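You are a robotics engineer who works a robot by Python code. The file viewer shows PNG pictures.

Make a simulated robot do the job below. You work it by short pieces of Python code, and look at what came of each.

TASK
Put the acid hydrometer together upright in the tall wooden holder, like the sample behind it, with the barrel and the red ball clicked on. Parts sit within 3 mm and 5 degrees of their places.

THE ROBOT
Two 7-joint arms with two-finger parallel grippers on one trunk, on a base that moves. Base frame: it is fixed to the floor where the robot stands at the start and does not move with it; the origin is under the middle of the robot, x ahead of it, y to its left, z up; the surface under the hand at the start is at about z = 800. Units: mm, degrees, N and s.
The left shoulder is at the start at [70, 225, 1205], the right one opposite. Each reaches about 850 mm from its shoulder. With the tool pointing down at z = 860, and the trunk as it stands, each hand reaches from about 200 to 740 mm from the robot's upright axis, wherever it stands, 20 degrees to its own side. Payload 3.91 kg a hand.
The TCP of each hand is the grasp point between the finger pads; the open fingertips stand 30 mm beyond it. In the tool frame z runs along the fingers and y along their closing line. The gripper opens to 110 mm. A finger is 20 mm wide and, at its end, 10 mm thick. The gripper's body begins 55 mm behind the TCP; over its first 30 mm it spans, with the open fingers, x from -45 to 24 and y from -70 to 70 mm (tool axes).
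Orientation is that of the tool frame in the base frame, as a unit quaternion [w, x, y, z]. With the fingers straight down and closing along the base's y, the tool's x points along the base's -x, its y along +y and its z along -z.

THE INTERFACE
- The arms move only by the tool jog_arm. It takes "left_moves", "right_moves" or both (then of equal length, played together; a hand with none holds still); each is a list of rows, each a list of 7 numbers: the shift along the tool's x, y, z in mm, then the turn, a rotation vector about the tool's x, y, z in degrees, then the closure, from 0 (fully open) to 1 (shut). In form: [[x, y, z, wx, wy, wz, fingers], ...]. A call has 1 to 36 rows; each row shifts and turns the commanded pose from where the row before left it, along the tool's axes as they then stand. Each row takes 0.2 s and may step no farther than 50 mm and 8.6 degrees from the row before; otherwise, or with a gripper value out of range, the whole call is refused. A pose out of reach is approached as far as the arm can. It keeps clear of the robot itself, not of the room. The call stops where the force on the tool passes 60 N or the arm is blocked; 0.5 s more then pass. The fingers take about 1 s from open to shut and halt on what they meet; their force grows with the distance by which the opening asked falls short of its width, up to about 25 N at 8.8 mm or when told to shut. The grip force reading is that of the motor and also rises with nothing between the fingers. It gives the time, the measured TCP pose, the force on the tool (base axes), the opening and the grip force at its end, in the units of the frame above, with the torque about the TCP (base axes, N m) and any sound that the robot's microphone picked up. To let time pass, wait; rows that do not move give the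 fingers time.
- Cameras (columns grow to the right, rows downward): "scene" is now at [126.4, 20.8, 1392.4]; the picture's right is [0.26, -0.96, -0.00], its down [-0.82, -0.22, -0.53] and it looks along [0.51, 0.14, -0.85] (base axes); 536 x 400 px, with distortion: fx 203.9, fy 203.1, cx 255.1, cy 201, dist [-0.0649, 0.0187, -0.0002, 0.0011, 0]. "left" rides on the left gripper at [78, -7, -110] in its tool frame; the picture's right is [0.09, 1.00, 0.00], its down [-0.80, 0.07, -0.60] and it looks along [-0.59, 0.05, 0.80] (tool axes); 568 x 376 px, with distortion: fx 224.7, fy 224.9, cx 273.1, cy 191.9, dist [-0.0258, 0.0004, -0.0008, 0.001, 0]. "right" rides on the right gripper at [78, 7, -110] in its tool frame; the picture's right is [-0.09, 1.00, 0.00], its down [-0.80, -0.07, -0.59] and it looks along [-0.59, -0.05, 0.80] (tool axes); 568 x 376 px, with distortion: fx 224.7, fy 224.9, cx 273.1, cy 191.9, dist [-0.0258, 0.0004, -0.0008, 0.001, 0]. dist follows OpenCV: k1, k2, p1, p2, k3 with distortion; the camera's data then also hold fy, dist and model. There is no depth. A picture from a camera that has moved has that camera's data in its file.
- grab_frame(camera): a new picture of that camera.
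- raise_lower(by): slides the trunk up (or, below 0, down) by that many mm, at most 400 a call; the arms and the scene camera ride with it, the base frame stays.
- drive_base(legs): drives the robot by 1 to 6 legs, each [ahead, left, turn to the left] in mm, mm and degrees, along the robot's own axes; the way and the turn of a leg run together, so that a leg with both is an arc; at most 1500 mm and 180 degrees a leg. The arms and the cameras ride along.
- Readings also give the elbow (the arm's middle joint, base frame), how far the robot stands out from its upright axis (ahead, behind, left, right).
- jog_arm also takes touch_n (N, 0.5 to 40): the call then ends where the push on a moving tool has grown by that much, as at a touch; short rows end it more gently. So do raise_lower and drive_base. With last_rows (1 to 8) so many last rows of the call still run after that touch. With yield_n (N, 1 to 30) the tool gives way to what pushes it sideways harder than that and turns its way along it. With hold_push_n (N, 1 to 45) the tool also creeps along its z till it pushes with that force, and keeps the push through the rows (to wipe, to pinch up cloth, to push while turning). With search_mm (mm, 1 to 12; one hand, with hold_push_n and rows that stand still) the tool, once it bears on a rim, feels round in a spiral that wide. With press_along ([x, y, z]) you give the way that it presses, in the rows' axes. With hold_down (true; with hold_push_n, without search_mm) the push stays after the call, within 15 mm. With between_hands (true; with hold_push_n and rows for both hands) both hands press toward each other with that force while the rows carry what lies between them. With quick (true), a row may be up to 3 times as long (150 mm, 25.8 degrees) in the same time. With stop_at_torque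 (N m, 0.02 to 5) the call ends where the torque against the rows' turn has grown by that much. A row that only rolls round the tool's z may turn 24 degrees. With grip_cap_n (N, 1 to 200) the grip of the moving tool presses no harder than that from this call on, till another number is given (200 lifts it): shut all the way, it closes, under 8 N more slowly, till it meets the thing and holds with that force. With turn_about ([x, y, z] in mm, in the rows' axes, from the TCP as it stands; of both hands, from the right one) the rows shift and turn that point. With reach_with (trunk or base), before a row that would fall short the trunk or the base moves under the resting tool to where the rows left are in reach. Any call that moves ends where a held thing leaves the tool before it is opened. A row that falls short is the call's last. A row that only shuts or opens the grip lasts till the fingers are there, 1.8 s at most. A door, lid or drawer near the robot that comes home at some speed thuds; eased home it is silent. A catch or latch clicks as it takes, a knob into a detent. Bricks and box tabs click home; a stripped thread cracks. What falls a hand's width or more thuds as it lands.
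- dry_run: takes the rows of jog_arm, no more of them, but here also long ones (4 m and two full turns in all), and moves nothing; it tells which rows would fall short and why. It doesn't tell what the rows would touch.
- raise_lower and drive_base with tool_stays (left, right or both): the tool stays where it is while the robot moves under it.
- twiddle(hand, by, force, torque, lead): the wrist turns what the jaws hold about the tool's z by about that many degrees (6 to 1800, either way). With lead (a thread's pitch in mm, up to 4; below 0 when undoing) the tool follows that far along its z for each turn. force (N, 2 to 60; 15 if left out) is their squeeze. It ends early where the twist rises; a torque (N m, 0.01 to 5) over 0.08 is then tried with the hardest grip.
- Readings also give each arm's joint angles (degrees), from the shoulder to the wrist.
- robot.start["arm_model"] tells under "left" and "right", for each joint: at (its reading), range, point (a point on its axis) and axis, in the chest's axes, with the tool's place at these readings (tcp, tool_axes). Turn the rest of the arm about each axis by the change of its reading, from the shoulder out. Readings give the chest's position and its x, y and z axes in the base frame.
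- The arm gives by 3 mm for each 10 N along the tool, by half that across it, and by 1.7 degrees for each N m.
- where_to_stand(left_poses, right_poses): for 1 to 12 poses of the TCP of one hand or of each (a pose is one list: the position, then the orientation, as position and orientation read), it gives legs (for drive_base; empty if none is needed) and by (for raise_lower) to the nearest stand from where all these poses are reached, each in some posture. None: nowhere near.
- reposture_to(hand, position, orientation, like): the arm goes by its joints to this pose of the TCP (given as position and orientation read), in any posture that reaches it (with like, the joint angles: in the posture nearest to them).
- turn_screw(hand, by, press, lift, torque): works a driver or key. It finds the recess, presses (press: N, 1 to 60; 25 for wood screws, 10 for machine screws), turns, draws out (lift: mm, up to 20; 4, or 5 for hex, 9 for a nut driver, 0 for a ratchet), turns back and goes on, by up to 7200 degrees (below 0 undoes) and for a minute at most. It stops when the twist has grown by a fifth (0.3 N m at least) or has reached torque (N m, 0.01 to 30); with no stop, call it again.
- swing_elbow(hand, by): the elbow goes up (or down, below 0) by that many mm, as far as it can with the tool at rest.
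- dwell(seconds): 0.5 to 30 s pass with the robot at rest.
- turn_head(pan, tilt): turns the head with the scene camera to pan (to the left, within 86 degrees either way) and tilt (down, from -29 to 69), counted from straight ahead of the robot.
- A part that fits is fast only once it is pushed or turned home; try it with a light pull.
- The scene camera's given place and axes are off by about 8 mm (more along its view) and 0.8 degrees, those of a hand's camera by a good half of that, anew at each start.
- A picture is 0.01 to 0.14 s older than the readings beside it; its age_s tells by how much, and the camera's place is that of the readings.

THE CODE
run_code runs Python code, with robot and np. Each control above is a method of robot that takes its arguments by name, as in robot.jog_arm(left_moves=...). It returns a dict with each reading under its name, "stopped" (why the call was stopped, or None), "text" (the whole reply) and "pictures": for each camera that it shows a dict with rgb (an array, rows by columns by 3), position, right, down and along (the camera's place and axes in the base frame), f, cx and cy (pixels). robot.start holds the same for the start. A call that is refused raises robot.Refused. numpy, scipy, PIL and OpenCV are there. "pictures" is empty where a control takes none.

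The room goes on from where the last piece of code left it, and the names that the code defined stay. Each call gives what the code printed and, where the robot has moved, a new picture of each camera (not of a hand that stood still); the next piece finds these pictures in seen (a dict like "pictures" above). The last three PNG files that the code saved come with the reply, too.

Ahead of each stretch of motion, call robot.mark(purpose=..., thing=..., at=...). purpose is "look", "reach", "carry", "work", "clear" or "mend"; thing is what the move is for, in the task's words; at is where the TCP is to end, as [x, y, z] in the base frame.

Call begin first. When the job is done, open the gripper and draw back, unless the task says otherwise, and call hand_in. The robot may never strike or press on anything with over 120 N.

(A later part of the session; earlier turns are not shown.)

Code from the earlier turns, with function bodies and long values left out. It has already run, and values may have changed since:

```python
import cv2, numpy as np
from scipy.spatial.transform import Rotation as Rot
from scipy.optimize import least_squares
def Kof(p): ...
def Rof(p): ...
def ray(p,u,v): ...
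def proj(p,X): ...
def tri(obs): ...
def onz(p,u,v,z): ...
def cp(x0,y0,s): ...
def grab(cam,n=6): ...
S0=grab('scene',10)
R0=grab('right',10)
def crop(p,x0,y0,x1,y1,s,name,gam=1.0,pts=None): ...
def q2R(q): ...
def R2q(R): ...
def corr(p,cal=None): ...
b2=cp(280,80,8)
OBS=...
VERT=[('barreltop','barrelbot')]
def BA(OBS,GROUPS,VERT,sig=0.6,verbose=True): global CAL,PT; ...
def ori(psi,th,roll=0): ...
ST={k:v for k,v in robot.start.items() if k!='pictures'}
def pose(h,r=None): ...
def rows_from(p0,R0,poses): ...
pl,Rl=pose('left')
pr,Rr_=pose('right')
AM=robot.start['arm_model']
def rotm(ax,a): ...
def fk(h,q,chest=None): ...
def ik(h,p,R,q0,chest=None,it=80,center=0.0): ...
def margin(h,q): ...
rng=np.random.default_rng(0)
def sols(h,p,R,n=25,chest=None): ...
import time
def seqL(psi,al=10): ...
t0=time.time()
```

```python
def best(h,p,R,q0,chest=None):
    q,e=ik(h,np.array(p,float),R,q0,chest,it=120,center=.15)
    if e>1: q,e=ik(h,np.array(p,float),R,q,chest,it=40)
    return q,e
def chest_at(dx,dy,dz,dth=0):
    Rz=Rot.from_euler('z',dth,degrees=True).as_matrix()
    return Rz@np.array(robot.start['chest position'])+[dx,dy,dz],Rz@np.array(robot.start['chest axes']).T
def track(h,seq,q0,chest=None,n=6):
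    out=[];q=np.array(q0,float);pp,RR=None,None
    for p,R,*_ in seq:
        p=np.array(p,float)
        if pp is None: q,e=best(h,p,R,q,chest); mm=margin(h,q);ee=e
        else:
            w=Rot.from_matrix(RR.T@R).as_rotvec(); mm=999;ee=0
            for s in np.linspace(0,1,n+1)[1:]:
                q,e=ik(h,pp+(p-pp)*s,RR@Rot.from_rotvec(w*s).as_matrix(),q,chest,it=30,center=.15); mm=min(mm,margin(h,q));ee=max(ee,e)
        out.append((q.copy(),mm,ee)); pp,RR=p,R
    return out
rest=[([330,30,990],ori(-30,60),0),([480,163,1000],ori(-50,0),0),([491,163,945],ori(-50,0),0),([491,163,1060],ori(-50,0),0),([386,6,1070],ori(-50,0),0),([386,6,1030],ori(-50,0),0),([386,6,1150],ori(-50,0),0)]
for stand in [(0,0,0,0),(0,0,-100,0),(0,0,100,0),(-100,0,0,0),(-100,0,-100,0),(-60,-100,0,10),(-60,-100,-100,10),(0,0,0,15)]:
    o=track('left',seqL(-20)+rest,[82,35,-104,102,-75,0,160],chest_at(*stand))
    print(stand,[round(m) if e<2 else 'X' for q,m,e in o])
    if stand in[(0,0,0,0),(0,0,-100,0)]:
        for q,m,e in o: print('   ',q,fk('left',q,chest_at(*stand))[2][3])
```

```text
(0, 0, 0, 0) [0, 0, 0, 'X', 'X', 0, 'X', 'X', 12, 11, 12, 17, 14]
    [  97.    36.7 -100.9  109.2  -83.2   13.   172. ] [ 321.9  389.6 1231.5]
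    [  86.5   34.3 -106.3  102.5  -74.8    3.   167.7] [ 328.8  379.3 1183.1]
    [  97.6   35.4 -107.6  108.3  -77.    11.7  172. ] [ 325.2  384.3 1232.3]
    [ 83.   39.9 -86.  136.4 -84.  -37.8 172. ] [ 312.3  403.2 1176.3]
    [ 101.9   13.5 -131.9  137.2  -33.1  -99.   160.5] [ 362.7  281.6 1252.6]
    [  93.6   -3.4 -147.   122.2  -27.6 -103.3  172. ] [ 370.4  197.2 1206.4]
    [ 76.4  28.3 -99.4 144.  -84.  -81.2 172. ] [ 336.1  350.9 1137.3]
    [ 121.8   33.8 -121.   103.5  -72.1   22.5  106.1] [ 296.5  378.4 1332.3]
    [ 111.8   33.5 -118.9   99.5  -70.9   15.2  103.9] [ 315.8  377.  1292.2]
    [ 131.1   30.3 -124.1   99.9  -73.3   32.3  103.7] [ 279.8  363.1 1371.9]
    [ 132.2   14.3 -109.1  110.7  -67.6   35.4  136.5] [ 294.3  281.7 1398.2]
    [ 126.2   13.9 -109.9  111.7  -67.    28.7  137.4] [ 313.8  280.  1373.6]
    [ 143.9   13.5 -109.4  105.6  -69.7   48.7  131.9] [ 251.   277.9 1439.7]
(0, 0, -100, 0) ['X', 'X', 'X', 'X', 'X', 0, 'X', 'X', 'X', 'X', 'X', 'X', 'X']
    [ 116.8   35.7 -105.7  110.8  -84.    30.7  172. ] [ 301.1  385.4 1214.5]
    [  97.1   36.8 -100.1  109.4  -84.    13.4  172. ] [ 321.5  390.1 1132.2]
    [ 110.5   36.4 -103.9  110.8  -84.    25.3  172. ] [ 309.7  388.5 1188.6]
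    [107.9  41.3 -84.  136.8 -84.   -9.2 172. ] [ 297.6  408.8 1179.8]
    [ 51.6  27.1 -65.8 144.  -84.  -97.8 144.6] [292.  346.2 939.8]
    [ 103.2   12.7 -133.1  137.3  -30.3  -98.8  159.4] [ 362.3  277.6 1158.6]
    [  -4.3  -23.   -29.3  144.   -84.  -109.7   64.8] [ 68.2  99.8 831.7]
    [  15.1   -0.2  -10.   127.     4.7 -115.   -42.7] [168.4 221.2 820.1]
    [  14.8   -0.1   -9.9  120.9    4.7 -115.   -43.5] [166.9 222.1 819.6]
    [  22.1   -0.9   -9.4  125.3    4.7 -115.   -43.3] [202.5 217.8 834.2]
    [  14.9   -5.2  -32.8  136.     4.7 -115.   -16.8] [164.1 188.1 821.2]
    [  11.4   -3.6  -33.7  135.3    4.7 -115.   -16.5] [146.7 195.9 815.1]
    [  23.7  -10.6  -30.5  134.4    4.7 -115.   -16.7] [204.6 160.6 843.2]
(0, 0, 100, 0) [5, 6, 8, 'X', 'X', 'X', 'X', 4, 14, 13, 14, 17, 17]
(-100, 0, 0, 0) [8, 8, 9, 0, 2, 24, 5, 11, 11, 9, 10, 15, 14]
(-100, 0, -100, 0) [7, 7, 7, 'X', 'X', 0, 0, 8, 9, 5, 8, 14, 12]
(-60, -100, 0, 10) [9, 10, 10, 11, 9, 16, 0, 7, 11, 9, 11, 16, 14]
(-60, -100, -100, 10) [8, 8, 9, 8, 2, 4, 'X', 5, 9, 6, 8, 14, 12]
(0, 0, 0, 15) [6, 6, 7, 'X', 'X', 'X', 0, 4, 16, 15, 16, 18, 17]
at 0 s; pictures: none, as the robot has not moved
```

```python
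def seqL(psi,al=8):
    return [([410,127,930],ori(10,-al),.4),([405,126,836],ori(10,-al),.4),([400,125,890],ori(10,-al),1),([375,85,960],ori(psi*.7,35),1),([372,14,985],ori(psi,90-al),1),([372,14,895],ori(psi,90-al),1)]
rest=[([335,38,940],ori(-35,75),0),([400,120,1020],ori(-50,20),0),([491,163,1000],ori(-50,0),0),([491,163,945],ori(-50,0),0),([491,163,1060],ori(-50,0),0),([386,6,1070],ori(-50,0),0),([386,6,1030],ori(-50,0),0),([386,6,1150],ori(-50,0),0)]
for stand in [(0,0,0,0),(0,0,100,0),(-100,0,0,0),(-150,0,0,0),(-100,0,60,0),(-100,0,0,10),(-150,0,0,10),(-100,-50,0,10),(-100,-100,0,10),(-100,-50,50,10),(-100,-100,0,0)]:
    o=track('left',seqL(-33)+rest,[82,35,-104,102,-75,0,160],chest_at(*stand))
    print(stand,[round(m) if e<2 else 'X' for q,m,e in o])
    if stand in[(-100,0,0,0),(-100,-50,0,10)]:
        for q,m,e in o: print('   ',q,fk('left',q,chest_at(*stand))[2][3])
def boxpts(p,R,xs,ys,zs): return [p+R@np.array([x,y,z]) for x in xs for y in ys for z in zs]
crop(corr(S0),100,0,240,150,6,'a.png',0.6,boxpts(pl,Rl,[-45,24],[-70,70],[-55,-85])+[pl,pl+Rl@[78,-7,-110]]+boxpts(pl,Rl,[-10,10],[-55,55],[30]))
crop(corr(S0),270,70,430,270,5,'b.png',0.6,boxpts(pr,Rr_,[-45,24],[-70,70],[-55,-85])+[pr,pr+Rr_@[78,7,-110]]+boxpts(pr,Rr_,[-10,10],[-55,55],[30]))
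```

```text
(0, 0, 0, 0) [0, 0, 0, 0, 'X', 'X', 'X', 'X', 12, 12, 11, 12, 17, 14]
(0, 0, 100, 0) [5, 7, 8, 10, 8, 24, 21, 6, 14, 14, 13, 14, 17, 17]
(-100, 0, 0, 0) [8, 9, 9, 10, 12, 19, 13, 10, 11, 11, 9, 10, 15, 14]
    [ 104.4   23.8 -114.7   83.5  -75.9   22.6  158.1] [ 246.1  330.5 1266.5]
    [  88.5   23.6 -108.6   77.2  -74.4   10.1  153.8] [ 253.3  328.8 1190.9]
    [  97.7   24.9 -111.9   83.8  -75.2   16.4  158.3] [ 249.5  335.5 1234.8]
    [ 89.9  46.6 -94.1 124.3 -63.9 -30.1 137.9] [ 191.6  430.3 1202.6]
    [ 43.9  51.  -90.7 127.   36.9 -31.4  41.6] [ 112.6  446.5 1057.3]
    [ 25.2  44.9 -80.7 114.1  36.4 -17.3  35.2] [  70.3  423.9 1001.3]
    [ 21.8  56.3 -73.4 130.6  26.6 -27.6  37. ] [  44.3  464.8 1037.4]
    [ 108.7   46.  -101.   109.8  -68.4    7.9  106.4] [ 183.   428.3 1272.1]
    [ 114.7   18.6 -124.5   70.3  -73.2   30.6   89.2] [ 239.   305.8 1315.2]
    [ 106.6   19.9 -120.8   69.2  -71.9   23.3   88.8] [ 249.9  311.9 1277.1]
    [ 122.9   15.6 -129.2   69.2  -74.7   39.6   87.8] [ 224.1  292.  1353.1]
    [ 128.8    6.7 -117.9   88.1  -68.8   39.2  119.3] [ 210.8  243.2 1385.3]
    [ 123.     7.5 -117.    89.1  -68.3   33.   120.2] [ 227.5  247.3 1360.2]
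    [ 140.     3.2 -121.6   83.   -70.2   52.7  114.8] [ 172.2  225.7 1428. ]
(-150, 0, 0, 0) [8, 8, 8, 10, 21, 26, 21, 16, 9, 9, 8, 9, 14, 13]
(-100, 0, 60, 0) [9, 9, 9, 11, 18, 28, 23, 16, 12, 12, 11, 12, 16, 15]
(-100, 0, 0, 10) [8, 9, 9, 11, 19, 25, 19, 17, 11, 11, 11, 12, 15, 12]
(-150, 0, 0, 10) [7, 7, 8, 11, 29, 34, 27, 18, 'X', 'X', 'X', 0, 7, 2]
(-100, -50, 0, 10) [9, 9, 10, 12, 17, 22, 17, 16, 11, 11, 9, 11, 16, 15]
    [ 104.4   12.7 -117.6   72.7  -75.2   27.4  148.2] [ 207.4  283.3 1269.3]
    [  89.6   12.5 -112.3   66.1  -73.9   15.1  144.2] [ 214.9  282.7 1195.1]
    [  98.4   14.2 -115.    73.4  -74.5   21.1  148.6] [ 210.   290.9 1239.3]
    [ 88.4  42.9 -92.8 118.4 -59.2 -25.3 125.3] [ 127.6  412.1 1197. ]
    [ 45.7  49.8 -86.5 123.4  22.7 -24.4  49.2] [  41.4  423.8 1059.5]
    [ 29.3  43.8 -79.7 111.   24.7 -12.1  40.1] [  11.2  395.3 1005.5]
    [ 27.5  55.4 -71.6 126.7  12.2 -21.3  45. ] [ -20.1  433.4 1042.7]
    [ 107.6   37.7 -101.2  101.   -66.7   11.9   96.8] [ 137.   391.6 1276.2]
    [ 111.3    5.3 -126.7   55.   -73.5   36.9   78.2] [ 208.4  245.7 1302.6]
    [ 103.8    6.5 -122.6   53.6  -72.5   29.2   77.6] [ 217.3  253.  1265.4]
    [ 118.9    2.2 -132.7   53.7  -74.6   47.1   76.8] [ 196.7  228.4 1337.9]
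    [ 128.2    0.3 -117.9   82.5  -68.    41.4  110.8] [ 171.4  211.  1383. ]
    [ 122.5    1.1 -117.    83.5  -67.7   35.2  111.6] [ 187.1  217.7 1358.3]
    [ 139.4   -3.1 -121.9   77.4  -69.    55.3  106.5] [ 136.   187.5 1424.3]
(-100, -100, 0, 10) [9, 9, 10, 12, 16, 21, 17, 16, 9, 10, 8, 9, 15, 14]
(-100, -50, 50, 10) [9, 10, 10, 12, 22, 29, 25, 17, 11, 12, 10, 12, 16, 16]
(-100, -100, 0, 0) [8, 8, 9, 11, 9, 15, 11, 9, 8, 9, 6, 7, 13, 11]
at 0 s; pictures: a.png, b.png
```

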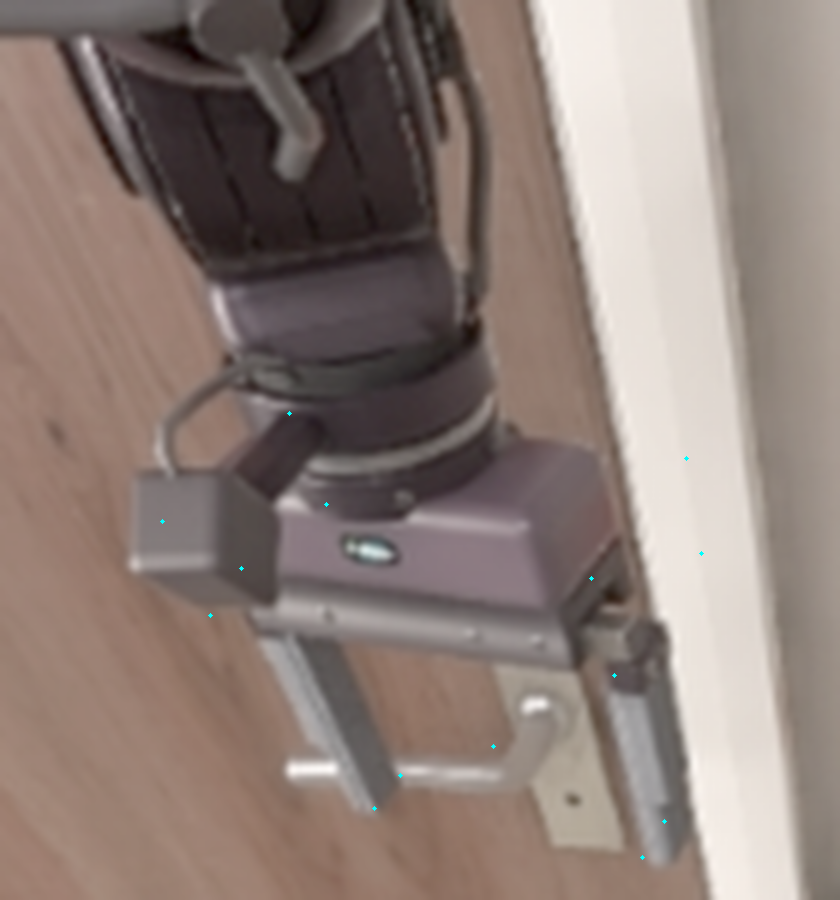

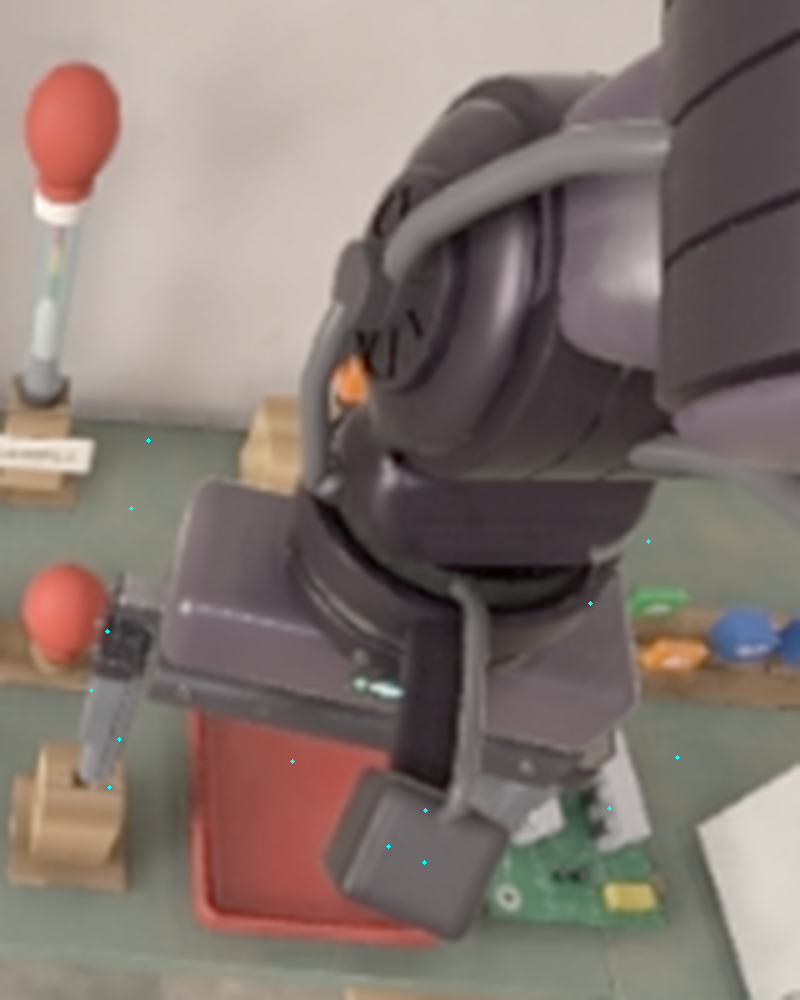

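```python
for stand in [(0,0,150,0),(0,0,200,0),(-120,0,0,0),(-120,0,50,0),(-100,0,0,8)]:
    o=track('left',seqL(-33)+rest,[82,35,-104,102,-75,0,160],chest_at(*stand))
    print(stand,[round(m) if e<2 else 'X' for q,m,e in o])
    if stand in[(0,0,150,0)]:
        for q,m,e in o: print('   ',q,fk('left',q,chest_at(*stand))[2][3])
for stand in [(0,0,150,0),(-120,0,0,0)]:
    ch=chest_at(*stand)
    q1,e=best('left',[400,130,1000],ori(5,0),[100,25,-110,90,-78,15,160],ch); print(q1,e)
    q0=np.array(AM['left']['at'])
    for s in np.linspace(0,1,9):
        p,R,pts,_=fk('left',q0+(q1-q0)*s,ch); print(round(s,2),p,R[:,2].round(2).tolist(),pts[3],pts[5])
    p0=fk('right',AM['right']['at'],ch)[0]
    o=track('right',[(p0,ori(0,0)),([380,-170,1080],ori(50,0)),([512,38,960],ori(60,0)),([512,38,865],ori(60,0)),([490,20,1100],ori(60,0)),([386,6,1130],ori(60,0)),([386,6,1080],ori(60,0))],AM['right']['at'],ch)
    for q,m,e in o: print('  R ',q,round(m),round(e))
```

```text
(0, 0, 150, 0) [10, 10, 10, 12, 16, 34, 31, 13, 15, 15, 14, 14, 16, 16]
    [  75.5   33.2 -101.9   94.9  -73.8   -6.1  161.2] [ 323.6  373.8 1285.1]
    [ 56.   29.4 -90.4  79.9 -71.3 -18.8 147. ] [ 296.   355.8 1203. ]
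    [ 66.2  32.5 -96.7  90.7 -73.6 -12.8 156.8] [ 311.3  370.5 1245.9]
    [ 43.1  54.9 -87.  127.7 -24.3 -57.4  92.8] [ 201.   459.9 1217.5]
    [  9.7  43.7 -85.3 113.3  48.5  -5.5  23.5] [ 111.6  419.  1127.7]
    [ -0.6  34.3 -74.   94.3  41.6   8.1  25.6] [  74.   379.3 1096.1]
    [ -6.2  46.5 -71.6 113.4  37.9  -1.9  20.4] [  53.9  430.6 1135.1]
    [ 61.6  54.4 -76.5 123.6 -69.8 -23.7  99.7] [ 240.9  458.5 1268. ]
    [  94.    33.8 -112.8   93.   -69.2    2.3   99. ] [ 330.6  377.5 1365. ]
    [  84.    32.7 -109.2   87.   -67.4   -3.9   94.3] [ 331.6  372.3 1320.6]
    [ 105.3   33.9 -116.8   97.7  -70.4   10.2  102.6] [ 323.3  378.5 1414.2]
    [ 107.7   12.5 -112.1  108.9  -67.3   10.7  135.2] [ 356.2  272.8 1437.9]
    [ 100.6   12.1 -112.7  106.1  -67.6    4.5  132.8] [ 364.7  270.8 1401.6]
    [ 121.3   13.6 -110.4  111.7  -67.    23.7  137.4] [ 327.6  278.2 1502.4]
(0, 0, 200, 0) [12, 12, 11, 14, 24, 38, 41, 17, 16, 17, 14, 15, 16, 16]
(-120, 0, 0, 0) [8, 8, 9, 10, 15, 22, 16, 13, 10, 10, 9, 10, 15, 14]
(-120, 0, 50, 0) [9, 9, 9, 11, 20, 29, 24, 16, 11, 12, 10, 11, 15, 14]
(-100, 0, 0, 8) [8, 9, 9, 11, 18, 24, 18, 16, 11, 11, 10, 12, 16, 15]
[  88.8   37.3 -106.5  111.6  -74.2   -7.2  168.4] 0.0011556156438237326
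0.0 [ 434.3  267.2 1275.4] [0.0, 0.0, -1.0] [ 177.2  418.1 1560.1] [ 433.9  267.2 1465.4]
0.12 [ 425.8  362.8 1264.3] [0.09, -0.06, -0.99] [ 118.8  466.8 1528. ] [ 408.1  374.8 1453.1]
0.25 [ 406.9  411.2 1217.9] [0.14, -0.16, -0.98] [  81.6  502.3 1472.4] [ 381.   442.4 1403.5]
0.38 [ 397.9  403.8 1153.1] [0.14, -0.29, -0.95] [  74.2  522.1 1405.7] [ 372.1  458.5 1333.2]
0.5 [ 401.5  348.4 1093.4] [0.09, -0.4, -0.91] [  97.9  525.1 1343.5] [ 384.4  423.7 1267. ]
0.62 [ 406.8  266.7 1052.5] [0.01, -0.45, -0.9] [ 147.   511.6 1300. ] [ 405.3  351.3 1222.6]
0.75 [ 404.   187.1 1028.6] [-0.07, -0.4, -0.91] [ 209.9  483.2 1284.6] [ 417.7  262.8 1202.3]
0.88 [ 396.1  136.1 1011.9] [-0.09, -0.24, -0.97] [ 272.4  442.6 1300.4] [ 413.6  182.3 1195.4]
1.0 [ 400.  130. 1000.] [-0.0, -0.0, -1.0] [ 321.   392.7 1343.7] [ 400.  130. 1190.]
  R  [ 143.4   26.6 -105.5  131.8  -63.2   41.3 -161.3] 11 0
  R  [ 158.8  -23.  -147.   140.7  -13.5    3.  -172. ] 0 117
  R  [ 125.   -23.  -147.    99.   -21.2   10.3 -172. ] 0 165
  R  [ 107.7  -23.  -147.    92.8  -33.4   -2.8 -172. ] 0 190
  R  [ 150.8  -23.  -147.   105.9   -3.    30.2 -172. ] 0 178
  R  [ 165.   -23.  -147.   117.3   13.9   35.9 -172. ] 0 121
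  R  [ 155.8  -23.  -147.   117.6    6.7   28.  -172. ] 0 98
[ 115.7   25.7 -116.2   90.5  -75.4   22.9  157.5] 0.0005601977908963955
0.0 [ 314.3  267.2 1125.4] [0.0, 0.0, -1.0] [  57.2  418.1 1410.1] [ 313.9  267.2 1315.4]
0.12 [ 309.4  365.7 1134.8] [0.12, -0.14, -0.98] [ -12.   471.5 1374. ] [ 285.9  392.9 1321.4]
0.25 [ 298.8  411.5 1100.9] [0.21, -0.33, -0.92] [ -49.3  508.2 1308. ] [ 259.7  473.5 1276.2]
0.38 [ 307.6  394.1 1048.4] [0.22, -0.51, -0.83] [ -43.7  525.  1234.2] [ 265.9  491.8 1206. ]
0.5 [ 332.3  324.3 1007.6] [0.14, -0.66, -0.74] [   1.9  521.  1177.4] [ 304.9  448.9 1148.4]
0.62 [353.4 230.7 989.3] [0.0, -0.7, -0.72] [  71.7  497.1 1156.4] [ 352.6  363.  1125.7]
0.75 [361.3 149.4 983.8] [-0.12, -0.6, -0.79] [ 142.7  456.2 1178.4] [ 384.9  263.  1134.3]
0.88 [369.5 111.4 982.1] [-0.14, -0.35, -0.92] [ 192.4  402.2 1237.5] [ 396.4  178.6 1157.8]
1.0 [ 400.  130. 1000.] [-0.0, -0.0, -1.0] [ 205.5  339.7 1317.4] [ 400.  130. 1190.]
  R  [ 143.4   26.6 -105.5  131.8  -63.2   41.3 -161.3] 11 0
  R  [ 170.   -16.2 -147.   125.5  -18.9   25.6 -172. ] 0 181
  R  [ 139.   -23.  -147.    88.8  -17.6   27.1 -172. ] 0 193
  R  [ 126.3  -23.  -147.    87.6  -25.5   15.2 -172. ] 0 208
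  R  [  98.6  -14.2 -147.     8.1   84.   115.  -136.7] 0 200
  R  [ 119.3   -9.6 -147.    43.    84.   113.8 -125.8] 0 52
  R  [ 110.9  -11.  -147.    37.6   84.   115.  -126.3] 0 65
at 0 s; pictures: none, as the robot has not moved
```

```python
ch=chest_at(0,0,170)
p0=pr+[0,0,170]
for tgt,rx,yaw in [([400,-190,1020],65,0),([400,-190,1020],60,-15),([380,-190,1030],60,-25),([440,-180,1030],60,0),([360,-190,1040],55,-15)]:
    Rt=Rot.from_euler('z',yaw,degrees=True).as_matrix()@Rot.from_euler('x',rx,degrees=True).as_matrix()@ori(0,0)
    o=track('right',[(p0,ori(0,0)),(tgt,Rt)],AM['right']['at'],ch,n=10)
    q,m,e=o[-1]; print(tgt,rx,yaw,q,round(m),round(e),fk('right',q,ch)[2][3],Rt[:,2].round(2).tolist())
    print('   ',robot.dry_run(right_moves=rows_from(pr,Rr_,[(np.array(tgt)-[0,0,170],Rt,0)]))['text'][:250])
    cam=dict(R0); cam['position']=np.array(tgt)+Rt@[78,7,-110]; cam['right']=Rt@[-.09,1,0];cam['down']=Rt@[-.8,-.07,-.59];cam['along']=Rt@[-.59,-.05,.8]
    print('   ',cam['position'],proj(cam,[[386,6,800],[386,6,880],[386,6,1030],[386,6,1120],[491,163,950],[512,38,860]]).round().tolist())
```

```text
[400, -190, 1020] 65 0 [  73.5   46.9 -147.    67.7   67.4   64.4 -172. ] 0 129 [ 270.8 -435.6 1298. ] [0.0, 0.91, -0.42]
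    right hand would fall short: row 1 (row 1: joint 3, 7 at its end (1 is at the shoulder); short by 209.0 mm and 46.0 degrees; another posture of the arm reaches the last pose; with reach_with the robot looks for a place from which the rows are in reac
    [ 322.  -286.7 1072.8] [[198.0, 86.0], [241.0, 86.0], [351.0, 87.0], [442.0, 89.0], [319.0, 123.0], [253.0, 154.0]]
[400, -190, 1020] 60 -15 [ 103.    56.  -147.   105.     2.7   28.1 -172. ] 0 135 [ 247.2 -466.8 1398. ] [0.22, 0.84, -0.5]
    right hand would fall short: row 1 (row 1: joint 3, 7 at its end (1 is at the shoulder); short by 192.0 mm and 40.0 degrees; another posture of the arm reaches the last pose; with reach_with the robot looks for a place from which the rows are in reac
    [ 300.9 -258.4 1081.1] [[201.0, 48.0], [246.0, 44.0], [371.0, 36.0], [487.0, 30.0], [340.0, 71.0], [268.0, 116.0]]
[380, -190, 1030] 60 -25 [ 116.4   62.6 -147.   129.   -19.8   -6.4 -172. ] 0 123 [ 211.1 -485.4 1425.3] [0.37, 0.78, -0.5]
    right hand would fall short: row 1 (row 1: joint 3, 4, 7 at its end (1 is at the shoulder); short by 169.0 mm and 39.0 degrees; another posture of the arm reaches the last pose; with reach_with the robot looks for a place from which the rows are in r
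    [ 270.5 -240.2 1091.1] [[191.0, 38.0], [236.0, 33.0], [361.0, 20.0], [480.0, 11.0], [336.0, 42.0], [265.0, 98.0]]
[440, -180, 1030] 60 0 [  79.2   43.6 -147.    66.3   58.5   64.4 -172. ] 0 115 [ 288.7 -423.3 1316. ] [0.0, 0.87, -0.5]
    right hand would fall short: row 1 (row 1: joint 3, 7 at its end (1 is at the shoulder); short by 208.0 mm and 41.0 degrees; another posture of the arm reaches the last pose; with reach_with the robot looks for a place from which the rows are in reac
    [ 362.  -271.8 1091.1] [[198.0, 56.0], [242.0, 54.0], [359.0, 48.0], [467.0, 45.0], [329.0, 105.0], [255.0, 134.0]]
[360, -190, 1040] 55 -15 [ 122.1   58.8 -147.   133.1  -27.8   -4.  -172. ] 0 129 [ 219.7 -475.1 1447.8] [0.21, 0.79, -0.57]
    right hand would fall short: row 1 (row 1: joint 3, 4, 7 at its end (1 is at the shoulder); short by 164.0 mm and 35.0 degrees; another posture of the arm reaches the last pose; with reach_with the robot looks for a place from which the rows are in r
    [ 262.4 -253.  1108.8] [[220.0, 73.0], [259.0, 74.0], [365.0, 76.0], [464.0, 80.0], [347.0, 91.0], [278.0, 131.0]]
at 0 s; pictures: scene
```

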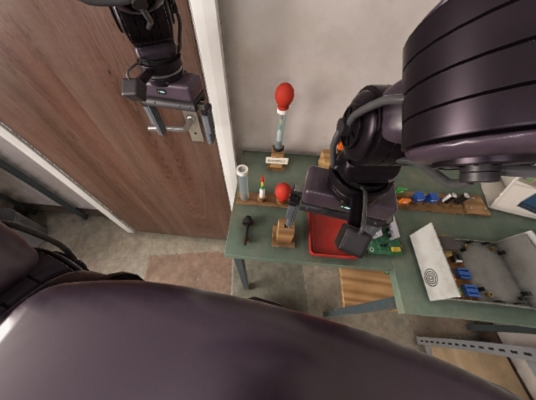

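```python
def camof(h,p,R):
    sg=1 if h=='right' else -1
    base=robot.start['pictures'][h]; p0_,R0_=pose(h,robot.start)
    cam=dict(base); cam['cam']=h
    cam['position']=np.array(p)+R@(R0_.T@(np.array(base['position'])-p0_))
    for k in ['right','down','along']: cam[k]=R@(R0_.T@np.array(base[k]))
    return cam
q0=np.array(AM['right']['at']); rg=AM['right']['_rg']
T=np.array([[386,6,870],[386,6,1030],[386,6,1100]],float)
def cost(q):
    p,R,pts,_=fk('right',q,ch); cam=camof('right',p,R); c=(T-cam['position'])@Rof(cam).T
    uv=c[:,:2]/np.maximum(c[:,2:],20)*224.7+[273,192]
    r=list((q-q0)/np.array([60,40,60,40,60,60,60]))
    r+=list(np.maximum(0,uv[:,1]-150)/8)+list(np.maximum(0,35-uv[:,1])/8)+list(np.maximum(0,abs(uv[:,0]-280)-220)/8)
    hp=np.array([p+R@[0,s*70,z] for s in(-1,1) for z in (30,-90)]+[cam['position']])
    r+=list(np.maximum(0,hp[:,1]+130)/8)+list(np.maximum(0,930-hp[:,2])/8)
    r+=[(cam['position'][2]-1090)/40,(np.linalg.norm(cam['position'][:2]-[386,6])-240)/40]
    r+=list(np.maximum(0,10-np.minimum(q-rg[:,0],rg[:,1]-q))/2)
    return np.array(r)
res=[]
for i in range(14):
    s=least_squares(cost,np.clip(q0+rng.normal(0,50 if i else 1,7),rg[:,0]+1,rg[:,1]-1),max_nfev=80)
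    if not any(abs(s.x-x).max()<8 for _,x in res): res.append((s.cost,s.x))
for cst,q in sorted(res,key=lambda t:t[0])[:4]:
    p,R,pts,_=fk('right',q,ch); cam=camof('right',p,R)
    print(round(cst,1),q,p,'x',R[:,0].round(2).tolist(),'z',R[:,2].round(2).tolist(),'cam',cam['position'],proj(cam,T).round().tolist(),'elbow',pts[3], 'rot',np.degrees(Rot.from_matrix(Rr_.T@R).magnitude()).round())
Rt=Rot.from_euler('x',60,degrees=True).as_matrix()@ori(0,0)
for q in sols('right',[400,-190,1020],Rt,chest=ch): print(q)
```

```text
3.0 [  89.5   66.6 -126.6  102.2  -22.5   38.   -85.3] [ 415.1 -184.5 1015.2] x [0.81, 0.38, 0.46] z [-0.04, 0.81, -0.59] cam [ 486.2 -248.6 1111. ] [[269.0, 106.0], [157.0, 69.0], [68.0, 40.0]] elbow [ 204.7 -493.2 1361.3] rot 147.0
4.3 [  78.3   57.3 -137.    87.9   44.    57.5 -162.3] [ 435.9 -161.7 1058.3] x [-0.86, 0.04, 0.52] z [0.01, 1.0, -0.05] cam [ 372.6 -269.5 1110.4] [[150.0, 152.0], [232.0, 79.0], [283.0, 35.0]] elbow [ 238.1 -469.3 1325.1] rot 92.0
6.0 [  76.2   48.9 -135.6   76.4   68.9   74.  -162.1] [ 423.5 -158.8 1094.6] x [-0.95, -0.29, 0.09] z [-0.29, 0.96, 0.02] cam [ 383.6 -287.7 1106.7] [[109.0, 149.0], [222.0, 127.0], [276.0, 116.0]] elbow [ 269.7 -440.9 1311.1] rot 92.0
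27.7 [  67.5   34.9 -140.   141.3  -75.9 -108.6 -119.6] [ 230.2 -159.6 1003.4] x [-0.61, 0.6, -0.51] z [0.73, 0.18, -0.66] cam [ 104.1 -128.2 1041.3] [[350.0, 26.0], [453.0, 112.0], [509.0, 160.0]] elbow [ 299.4 -385.5 1263.5] rot 58.0
[ 28.5  69.8 -53.4 101.1 -48.3  34.5 113.7]
[ 10.2  57.5 -23.   97.6 -69.1  25.2 104.2]
at 0 s; pictures: none, as the robot has not moved
```

```python
def cost2(q):
    p,R,pts,_=fk('right',q,ch); cam=camof('right',p,R); c=(T-cam['position'])@Rof(cam).T
    uv=c[:,:2]/np.maximum(c[:,2:],20)*224.7+[273,192]
    r=list((q-q0)/np.array([90,60,90,60,120,90,90]))
    r+=list(np.maximum(0,uv[:,1]-125)/4)+list(np.maximum(0,40-uv[:,1])/6)+list(np.maximum(0,abs(uv[:,0]-280)-200)/8)
    hp=np.array([p+R@[0,s*70,z] for s in(-1,1) for z in (30,-90)]+[cam['position']])
    r+=list(np.maximum(0,hp[:,1]+120)/6)+list(np.maximum(0,930-hp[:,2])/8)
    r+=[(cam['position'][2]-1070)/30,(np.linalg.norm(cam['position'][:2]-[386,6])-240)/40,(cam['position'][0]-350)/60]
    r+=list(np.maximum(0,8-np.minimum(q-rg[:,0],rg[:,1]-q))/1)
    return np.array(r)
s=least_squares(cost2,[78,57,-137,88,44,57,-162]); q=s.x
p,R,pts,_=fk('right',q,ch); cam=camof('right',p,R)
print(round(s.cost,1),q,p,'x',R[:,0].round(2).tolist(),'z',R[:,2].round(2).tolist(),'cam',cam['position'],proj(cam,T).round().tolist(),'elbow',pts[3], 'rot',np.degrees(Rot.from_matrix(Rr_.T@R).magnitude()).round())
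U,_,Vt=np.linalg.svd(R); pO,RO,qO=p,U@Vt,q
print(robot.dry_run(right_moves=rows_from(pr,Rr_,[(pO-[0,0,170],RO,0)]))['text'][:350])
for s_ in np.linspace(0,1,7):
    p,R,pts,_=fk('right',q0+(qO-q0)*s_,ch); print(round(s_,2),p,R[:,2].round(2).tolist(),pts[3],pts[5])
```

```text
1.8 [  72.2   48.8 -139.    77.9   62.9   56.6 -164. ] [ 438.6 -149.9 1043.8] x [-0.96, -0.02, 0.29] z [-0.01, 1.0, 0.01] cam [ 368.6 -262.4 1071.8] [[124.0, 126.0], [242.0, 70.0], [305.0, 41.0]] elbow [ 264.1 -441.3 1296.7] rot 92.0
right hand would fall short: row 1 (row 1: joint 3, 7 at its end (1 is at the shoulder); short by 194.0 mm and 64.0 degrees; another posture of the arm reaches the last pose; with reach_with the robot looks for a place from which the rows are in reach)
0.0 [ 300.8  -52.4 1263.8] [0.0, -0.0, -1.0] [ 292.4 -346.4 1537.6] [ 300.4  -52.2 1453.8]
0.17 [ 310.7   17.6 1241.5] [-0.3, 0.34, -0.89] [ 309.3 -363.1 1494.6] [ 368.1  -47.2 1410.7]
0.33 [ 352.3   58.3 1229.8] [-0.42, 0.64, -0.64] [ 317.3 -379.6 1450.2] [ 432.8  -63.6 1351.3]
0.5 [ 411.5   56.4 1205.2] [-0.38, 0.85, -0.37] [ 316.1 -395.8 1406.2] [ 482.9 -105.1 1275.4]
0.67 [ 460.    12.  1159.4] [-0.24, 0.96, -0.16] [ 306.1 -411.6 1364.8] [ 505.1 -170.  1189.7]
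0.83 [ 472.8  -62.6 1100.2] [-0.1, 0.99, -0.04] [ 288.4 -426.8 1327.8] [ 491.2 -251.6 1107.1]
1.0 [ 438.6 -149.9 1043.8] [-0.01, 1.0, 0.01] [ 264.1 -441.3 1296.7] [ 441.5 -339.8 1041.9]
at 0 s; pictures: scene
```

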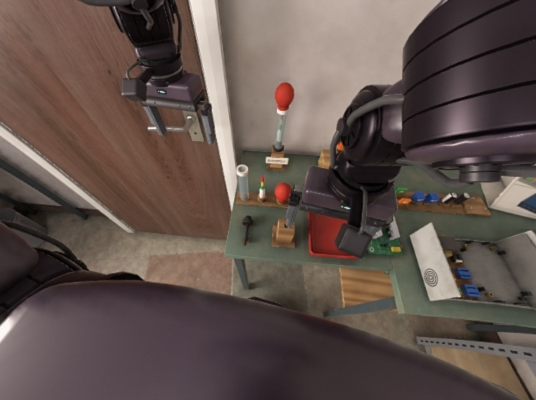

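```python
def upd(r,show=True):
    global ST
    ST={**ST,**{k:v for k,v in r.items() if k!='pictures'}}
    if show:
        print('stopped:',r['stopped']); print(r['text'])
    return r
robot.mark(purpose='reach',thing='black nozzle',at=[437,269,1294])
r=upd(robot.raise_lower(by=170),False); print(r['stopped'],r['chest position'],r['left_position'],r['right_position'])
robot.mark(purpose='clear',thing='tall wooden holder',at=pO.round().tolist())
r=upd(robot.reposture_to(hand='right',position=pO.tolist(),orientation=R2q(RO),like=qO.tolist()))
```

```text
None [5.0, 2.2, 1374.6] [437.7, 267.7, 1292.3] [305.1, -52.4, 1263.6]
stopped: None
clock: 7.0
left_position: [436.3, 265.9, 1294.2]
left_orientation: [-0.001, 0.0, 1.0, 0.0]
left_wrist_force: [-0.2, -0.3, 0.6]
left_moment: [0.01, 0.01, 0.03]
left_gripper_width: 109.9
left_finger_force: 0.1
left_joint angles: [-23.1, 137.8, 37.9, 111.2, -75.8, 41.3, 142.2]
left_elbow: [177.0, 418.0, 1578.3]
right_position: [438.7, -149.4, 1044.0]
right_orientation: [-0.111, 0.096, 0.696, 0.702]
right_wrist_force: [1.0, 0.8, 0.8]
right_moment: [-0.02, 0.0, 0.0]
right_gripper_width: 109.9
right_finger_force: 0.0
right_joint angles: [72.4, 49.8, -138.1, 79.4, 60.5, 57.1, -166.0]
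right_elbow: [261.0, -445.4, 1299.3]
trunk travel left (down, up): [-870.0, 70.0]
robot x, y, heading: [-0.5, 1.3, 0.1]
stands out: [490.0, 265.0, 497.0, 522.0]
chest position: [5.8, -0.1, 1375.3]
chest axes: [[1.0, 0.0, -0.0037], [0.0, 1.0, 0.0003], [0.0037, -0.0003, 1.0]]
head pan, tilt: [15.3, 58.0]
at 7 s; pictures: scene, right, left
```

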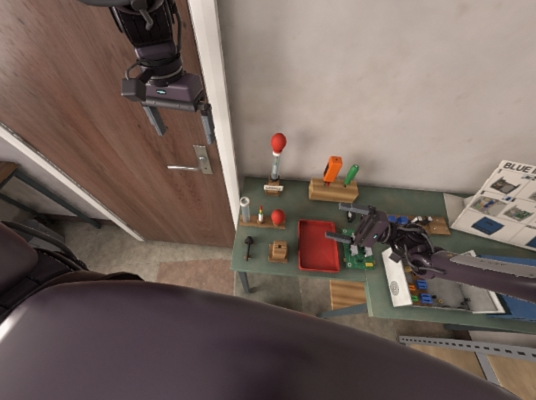

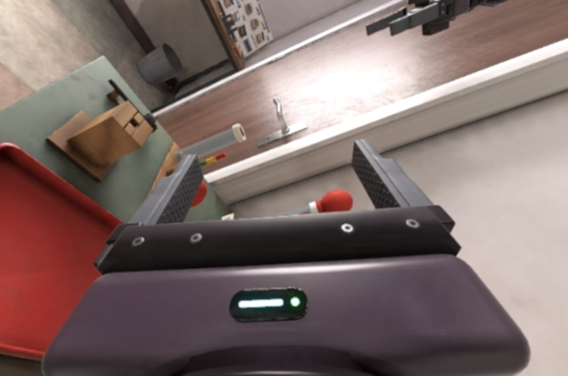

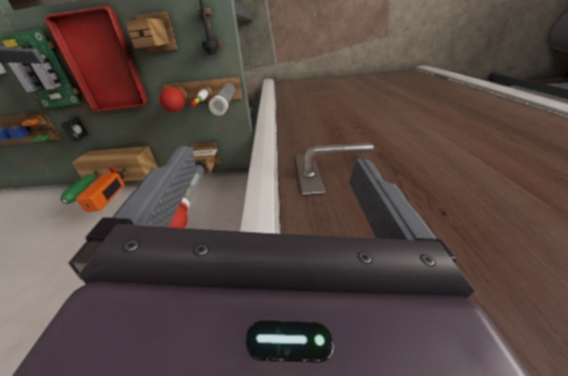

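```python
S1=grab('scene',10);R1=grab('right',10);L1=grab('left',10)
keys=list(PT)
crop(corr(R1),35,40,255,210,5,'a.png',0.7,[PT[k] for k in keys])
crop(corr(L1),110,0,260,130,7,'b.png',0.7,[PT[k] for k in keys])
crop(corr(S1),225,125,305,280,7,'c.png',0.8,[PT[k] for k in keys])
for k in keys: print(k,proj(corr(R1),PT[k])[0],proj(corr(L1),PT[k])[0],proj(corr(S1),PT[k])[0])
```

```text
hole [131.  125.4] [140.2  34.1] [279.6 246.5]
ball [185.7 192.2] [171.2 100. ] [277.6 216.3]
floattop [223.8 155.8] [191.8 105.6] [260.7 206.2]
barreltop [239.3 133.1] [217.  106.7] [244.3 200.9]
barrelbot [176.7 158.6] [228.7  89.7] [246.1 219.8]
nozzletip [106.3  80.3] [199.8   0.7] [246.6 260.9]
hb_nl [ 76.2 112.6] [166.4  11.8] [268.  261.5]
hb_nr [ 41.3 142.2] [134.7  16.6] [287. 263.]
hb_fl [118.5 152.7] [176.9  49.8] [269.1 243.8]
top_fl [150.9 130.5] [154.6  45.9] [273.8 239.9]
top_fr [139.8 149. ] [133.8  48.9] [286.1 240.8]
top_nl [126.8 102. ] [146.5  19.6] [273.  251.4]
rack_nr [139.2 209.7] [162.5  85.1] [284.9 228.9]
rack_nl [171.3 142.7] [238.2  77.6] [238.7 224.8]
tablecorner [100.2  53.9] [225.7 -22. ] [230.4 268.8]
at 7 s; pictures: a.png, b.png, c.png
```

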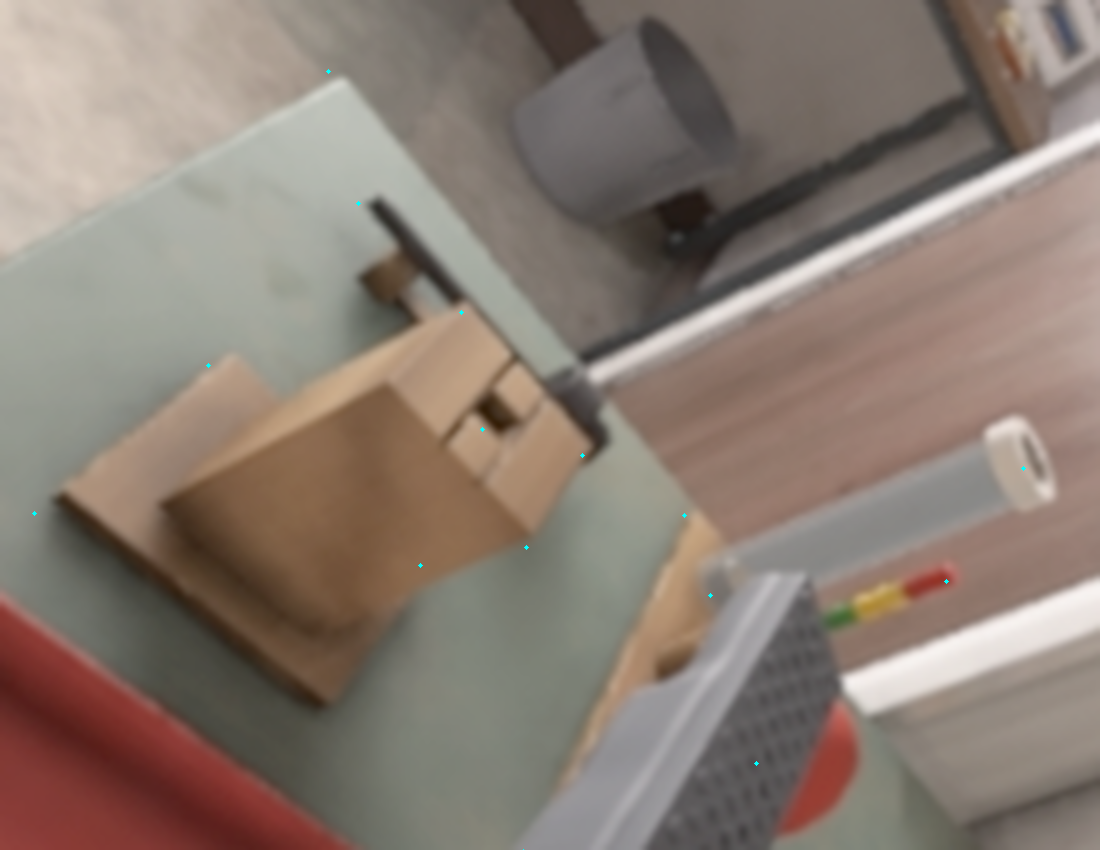

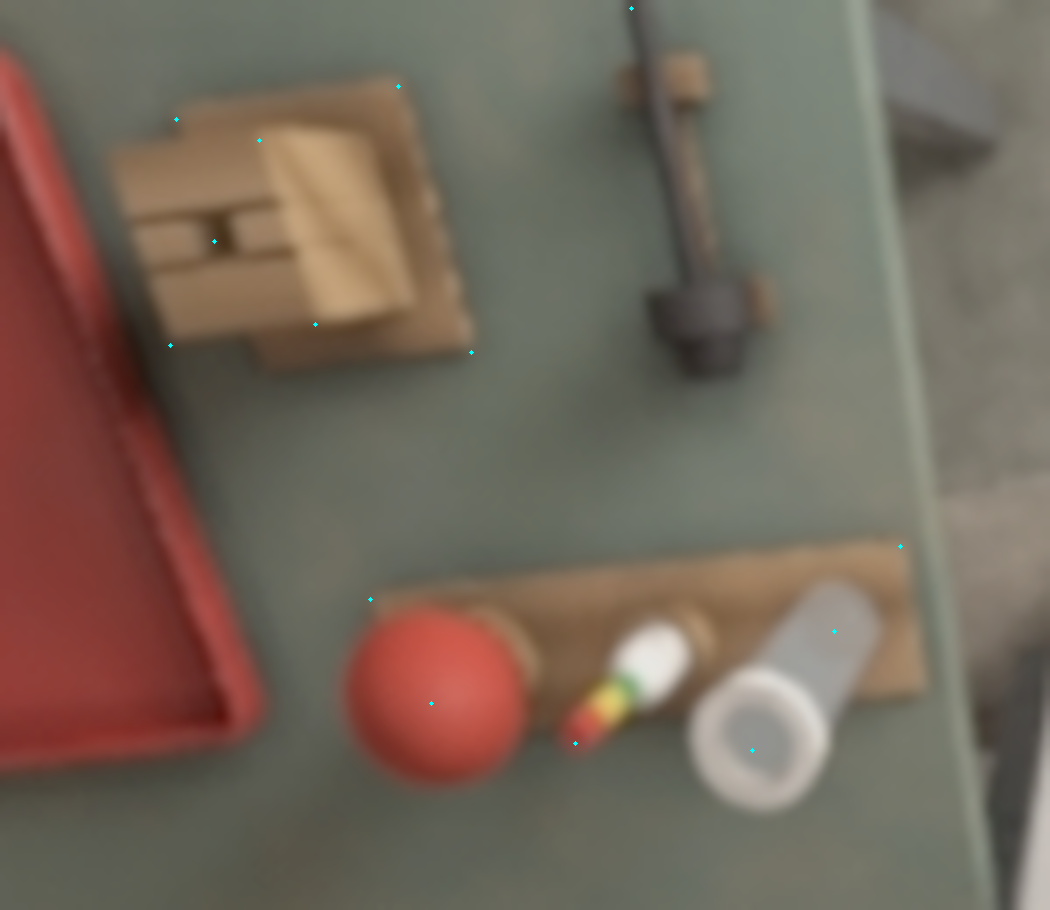

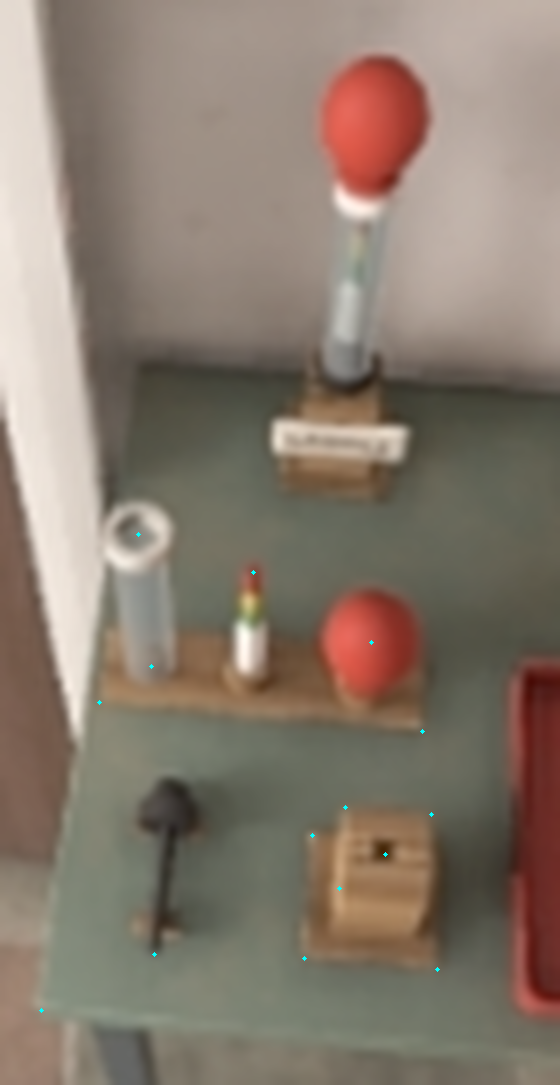

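```python
r1=cp(35,40,5);l1=cp(110,0,7);s1=cp(225,125,7)
def add(p,f,d):
    for k,(u,v) in d.items(): OBS.setdefault(k,[]).append((p,*f(u,v)))
add(R1,r1,{'hole':(494,411),'floattop':(952,573),'barreltop':(1031,459),'nozzletip':(373,201),'hb_nl':(233,352),'hb_nr':(60,494),'top_fl':(591,447),'top_fr':(532,534),'top_nl':(467,303),'top_nr':(388,384),'tablecorner':(342,77),'rack_nl':(696,507),'hb_fr':(329,698)})
add(L1,l1,{'hole':(216,234),'ball':(437,696),'floattop':(580,734),'barreltop':(759,741),'hb_nl':(400,76),'hb_nr':(177,107),'hb_fl':(474,345),'top_fl':(317,322),'top_fr':(171,342),'top_nl':(262,131),'top_nr':(110,152),'rack_nl':(903,537),'hb_fr':(258,370)})
add(S1,s1,{'hole':(383,849),'ball':(371,638),'barreltop':(138,529),'hb_nl':(303,953),'hb_nr':(439,963),'tablecorner':(40,1010),'nozzletip':(155,950),'floattop':(253,567),'sball':(375,118),'sflange':(349,362)})
add(S0,cp(255,75,10),{'sball':(296,190),'sflange':(235,718)})
add(R0,b2,{'top_nr':(160,478)})
GROUPS=[['hb_nl','hb_nr','hb_fl','hb_fr'],['top_fl','top_fr','top_nl','top_nr'],['rack_nr','rack_nl']]
np.set_printoptions(precision=2,suppress=True,linewidth=200)
BA(OBS,GROUPS,VERT+[('sball','sflange')])
```

```text
scene [-1.62 -6.17  0.28 -0.17  0.15 -0.33] [2.65 3.25 3.52 0.26 0.23 0.25]
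left [ 0.36 -3.94 -0.94  0.41  0.13 -0.34] [1.84 2.06 2.12 0.12 0.16 0.21]
right [ 1.56  2.55 -3.51  0.1   0.31 -0.  ] [1.49 1.86 1.88 0.19 0.19 0.2 ]
hole [384.24   6.97 882.23] [2.37 1.21 1.3 ] [(0.5, 0.1), (0.4, -0.0), (0.0, -0.5), (0.3, 0.5), (0.1, 0.0), (0.3, 0.6)]
ball [509.33  38.4  864.11] [2.62 1.36 2.  ] [(-0.0, -0.6), (0.1, -0.3), (0.2, -0.1), (-0.4, 0.2), (0.1, 0.4)]
floattop [499.59 104.59 926.9 ] [2.48 1.4  1.35] [(-0.1, 0.1), (0.2, 0.0), (0.0, -0.2), (-0.3, 0.4), (0.1, 0.6)]
barreltop [488.98 162.75 956.01] [2.48 1.48 1.48] [(-0.5, 0.7), (-0.2, 0.4), (-0.2, -0.1), (-0.6, 0.5), (-0.1, 0.7)]
barrelbot [488.98 162.56 810.57] [2.52 1.51 3.35] [(-0.0, -0.6), (0.4, -0.3)]
nozzletip [323.38 110.93 819.24] [2.49 1.69 2.22] [(0.1, 0.1), (0.2, 0.3), (-0.1, -0.0), (0.0, 0.2)]
hb_nl [345.33  35.5  807.48] [2.39 1.32 1.58] [(-0.5, -0.7), (0.6, -0.0), (-0.6, -0.1), (-0.2, 0.0), (-0.0, 0.5), (0.1, 0.2)]
hb_nr [357.62 -33.93 807.46] [2.39 1.18 1.58] [(-0.3, 0.4), (0.4, 0.2), (-0.8, -0.2), (0.2, -0.0), (-0.0, 0.7), (-0.3, 0.4)]
hb_fl [413.42  47.19 807.49] [2.46 1.33 1.59] [(-0.0, -0.4), (-0.0, -0.2), (-0.0, 0.1)]
top_fl [402.96  31.05 882.93] [2.38 1.25 1.18] [(0.7, -0.8), (-0.3, 0.8), (0.5, -0.7), (-0.2, -0.1), (0.2, -0.2)]
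top_fr [410.34 -11.59 882.91] [2.38 1.18 1.18] [(-0.2, 0.4), (0.1, -0.4), (0.2, 0.2), (0.2, -0.3)]
top_nl [360.63  24.72 882.94] [2.37 1.3  1.19] [(-0.9, -1.9), (0.4, 0.3), (0.4, -0.2), (-0.1, 0.3)]
rack_nr [491.42  -0.59 807.57] [2.7  1.51 1.87] [(0.0, 0.6), (0.0, -0.4)]
rack_nl [460.38 185.44 807.59] [2.51 1.57 1.86] [(-0.1, -0.5), (0.1, -0.4), (-0.3, 0.1), (-0.1, 0.3)]
tablecorner [283.76 162.7  802.46] [2.55 1.9  2.6 ] [(-0.2, -0.7), (0.0, 0.0), (-0.4, -0.2), (0.1, -0.5)]
top_nr [368.17 -18.24 882.88] [2.39 1.25 1.19] [(0.4, -0.2), (-0.5, 0.5), (-0.1, -0.6)]
hb_fr [424.56 -21.18 807.56] [2.48 1.5  1.59] [(-0.5, 0.5), (1.5, -0.2)]
sball [ 674.59   90.18 1085.25] [9.15 2.28 6.56] [(0.1, -0.2), (0.0, 0.1)]
sflange [674.61  90.16 892.51] [9.16 2.29 9.6 ] [(-0.2, 0.3), (-0.0, -0.2)]
at 7 s; pictures: none, as the robot has not moved
```

```python
np.set_printoptions(precision=1,suppress=True,linewidth=200)
def handpts(p,R,w=110):
    P_=[[x,s*(w/2+t),z] for x in(-10,10) for s in(-1,1) for t in (0,12) for z in(30,0,-30,-55)]
    P_+=[[x,y,z] for x in(-45,24) for y in(-70,-35,0,35,70) for z in(-55,-85,-110,-140)]
    P_+=[[x,y,z] for x,z in[(108,-116),(95,-97),(61,-123)] for y in(-28,14)]
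    return np.array(P_)@R.T+p
def segdist(P_,a_,b_):
    a_,b_=np.array(a_,float),np.array(b_,float); t=np.clip((P_-a_)@(b_-a_)/((b_-a_)@(b_-a_)),0,1); return np.linalg.norm(P_-a_-t[:,None]*(b_-a_),axis=1).min()
pA,RA=np.array([409,126,965.]),ori(10,-6)
q1,e=best('left',pA,RA,[76,33,-102,95,-74,-6,161]); print(q1,e)
q0=np.array(ST['left_joint angles'])
for s_ in np.linspace(0,1,13):
    p,R,pts,_=fk('left',q0+(q1-q0)*s_); H=handpts(p,R)
    print(round(s_,2),p,R[:,2].round(2).tolist(),'barrel',round(segdist(H,[489,163,810],[489,163,956])-16),'handle',round(segdist(H,[540,335,1020],[538,480,1005])),'maxx',H[:,0].max().round())
```

```text
[  77.1   34.5 -101.7   98.7  -74.4   -7.5  163.5] 0.0008977072373072259
0.0 [ 434.1  265.4 1296.7] [0.0, -0.0, -1.0] barrel 300 handle 265 maxx 479.0
0.08 [ 435.1  334.7 1292.5] [0.07, -0.05, -1.0] barrel 314 handle 265 maxx 491.0
0.17 [ 426.1  388.1 1270.9] [0.11, -0.11, -0.99] barrel 320 handle 243 maxx 489.0
0.25 [ 414.5  419.9 1233.7] [0.14, -0.18, -0.98] barrel 312 handle 216 maxx 482.0
0.33 [ 406.   427.1 1186.3] [0.14, -0.25, -0.96] barrel 286 handle 178 maxx 477.0
0.42 [ 402.8  410.2 1135.9] [0.12, -0.33, -0.94] barrel 243 handle 137 maxx 477.0
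0.5 [ 404.3  372.8 1089.2] [0.07, -0.4, -0.91] barrel 186 handle 102 maxx 481.0
0.58 [ 407.5  321.3 1050.5] [0.01, -0.44, -0.9] barrel 124 handle 104 maxx 488.0
0.67 [ 409.2  263.8 1021.3] [-0.06, -0.45, -0.89] barrel 63 handle 96 maxx 497.0
0.75 [ 407.8  208.7 1000.4] [-0.13, -0.41, -0.9] barrel 37 handle 117 maxx 502.0
0.83 [404.3 164.  984.9] [-0.17, -0.32, -0.93] barrel 61 handle 129 maxx 499.0
0.92 [402.8 135.4 973. ] [-0.17, -0.19, -0.97] barrel 54 handle 147 maxx 490.0
1.0 [409. 126. 965.] [-0.1, -0.02, -0.99] barrel 54 handle 161 maxx 480.0
at 7 s; pictures: none, as the robot has not moved
```

```python
pA,RA=np.array([409,126,980.]),ori(9,-6)
q1,e=best('left',pA,RA,[76,33,-102,95,-74,-6,161]); print(q1,e)
robot.mark(purpose='reach',thing='black nozzle',at=[405,126,836])
r=upd(robot.reposture_to(hand='left',position=pA.tolist(),orientation=R2q(RA),like=q1.tolist()))
L2=grab('left',8)
crop(corr(L2),90,0,400,220,4,'a.png',0.7,[PT[k] for k in PT if k[0]!='s'])
```

```text
[  80.5   34.7 -103.3  100.6  -74.5   -5.3  164.4] 0.0009169765579421462
stopped: None
clock: 12.2
left_position: [409.3, 126.2, 980.7]
left_orientation: [-0.052, -0.08, 0.995, -0.004]
left_wrist_force: [0.2, 0.1, 0.1]
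left_moment: [0.02, -0.01, 0.01]
left_gripper_width: 109.9
left_finger_force: 0.0
left_joint angles: [80.4, 35.0, -103.2, 101.5, -74.5, -5.8, 165.0]
left_elbow: [320.1, 379.8, 1331.6]
right_position: [438.8, -150.5, 1044.4]
right_orientation: [-0.111, 0.097, 0.696, 0.702]
right_wrist_force: [0.2, -0.1, -0.2]
right_moment: [-0.02, 0.01, -0.03]
right_gripper_width: 109.9
right_finger_force: 0.1
right_joint angles: [72.0, 49.7, -138.0, 79.1, 60.7, 57.1, -165.9]
right_elbow: [260.9, -446.5, 1298.3]
trunk travel left (down, up): [-870.0, 70.0]
robot x, y, heading: [-0.5, 1.3, 0.1]
stands out: [500.0, 265.0, 451.0, 523.0]
chest position: [5.8, 0.3, 1375.6]
chest axes: [[1.0, 0.0, -0.0042], [0.0, 1.0, 0.0007], [0.0042, -0.0007, 1.0]]
head pan, tilt: [15.3, 58.0]
at 12 s; pictures: scene, left, a.png
```

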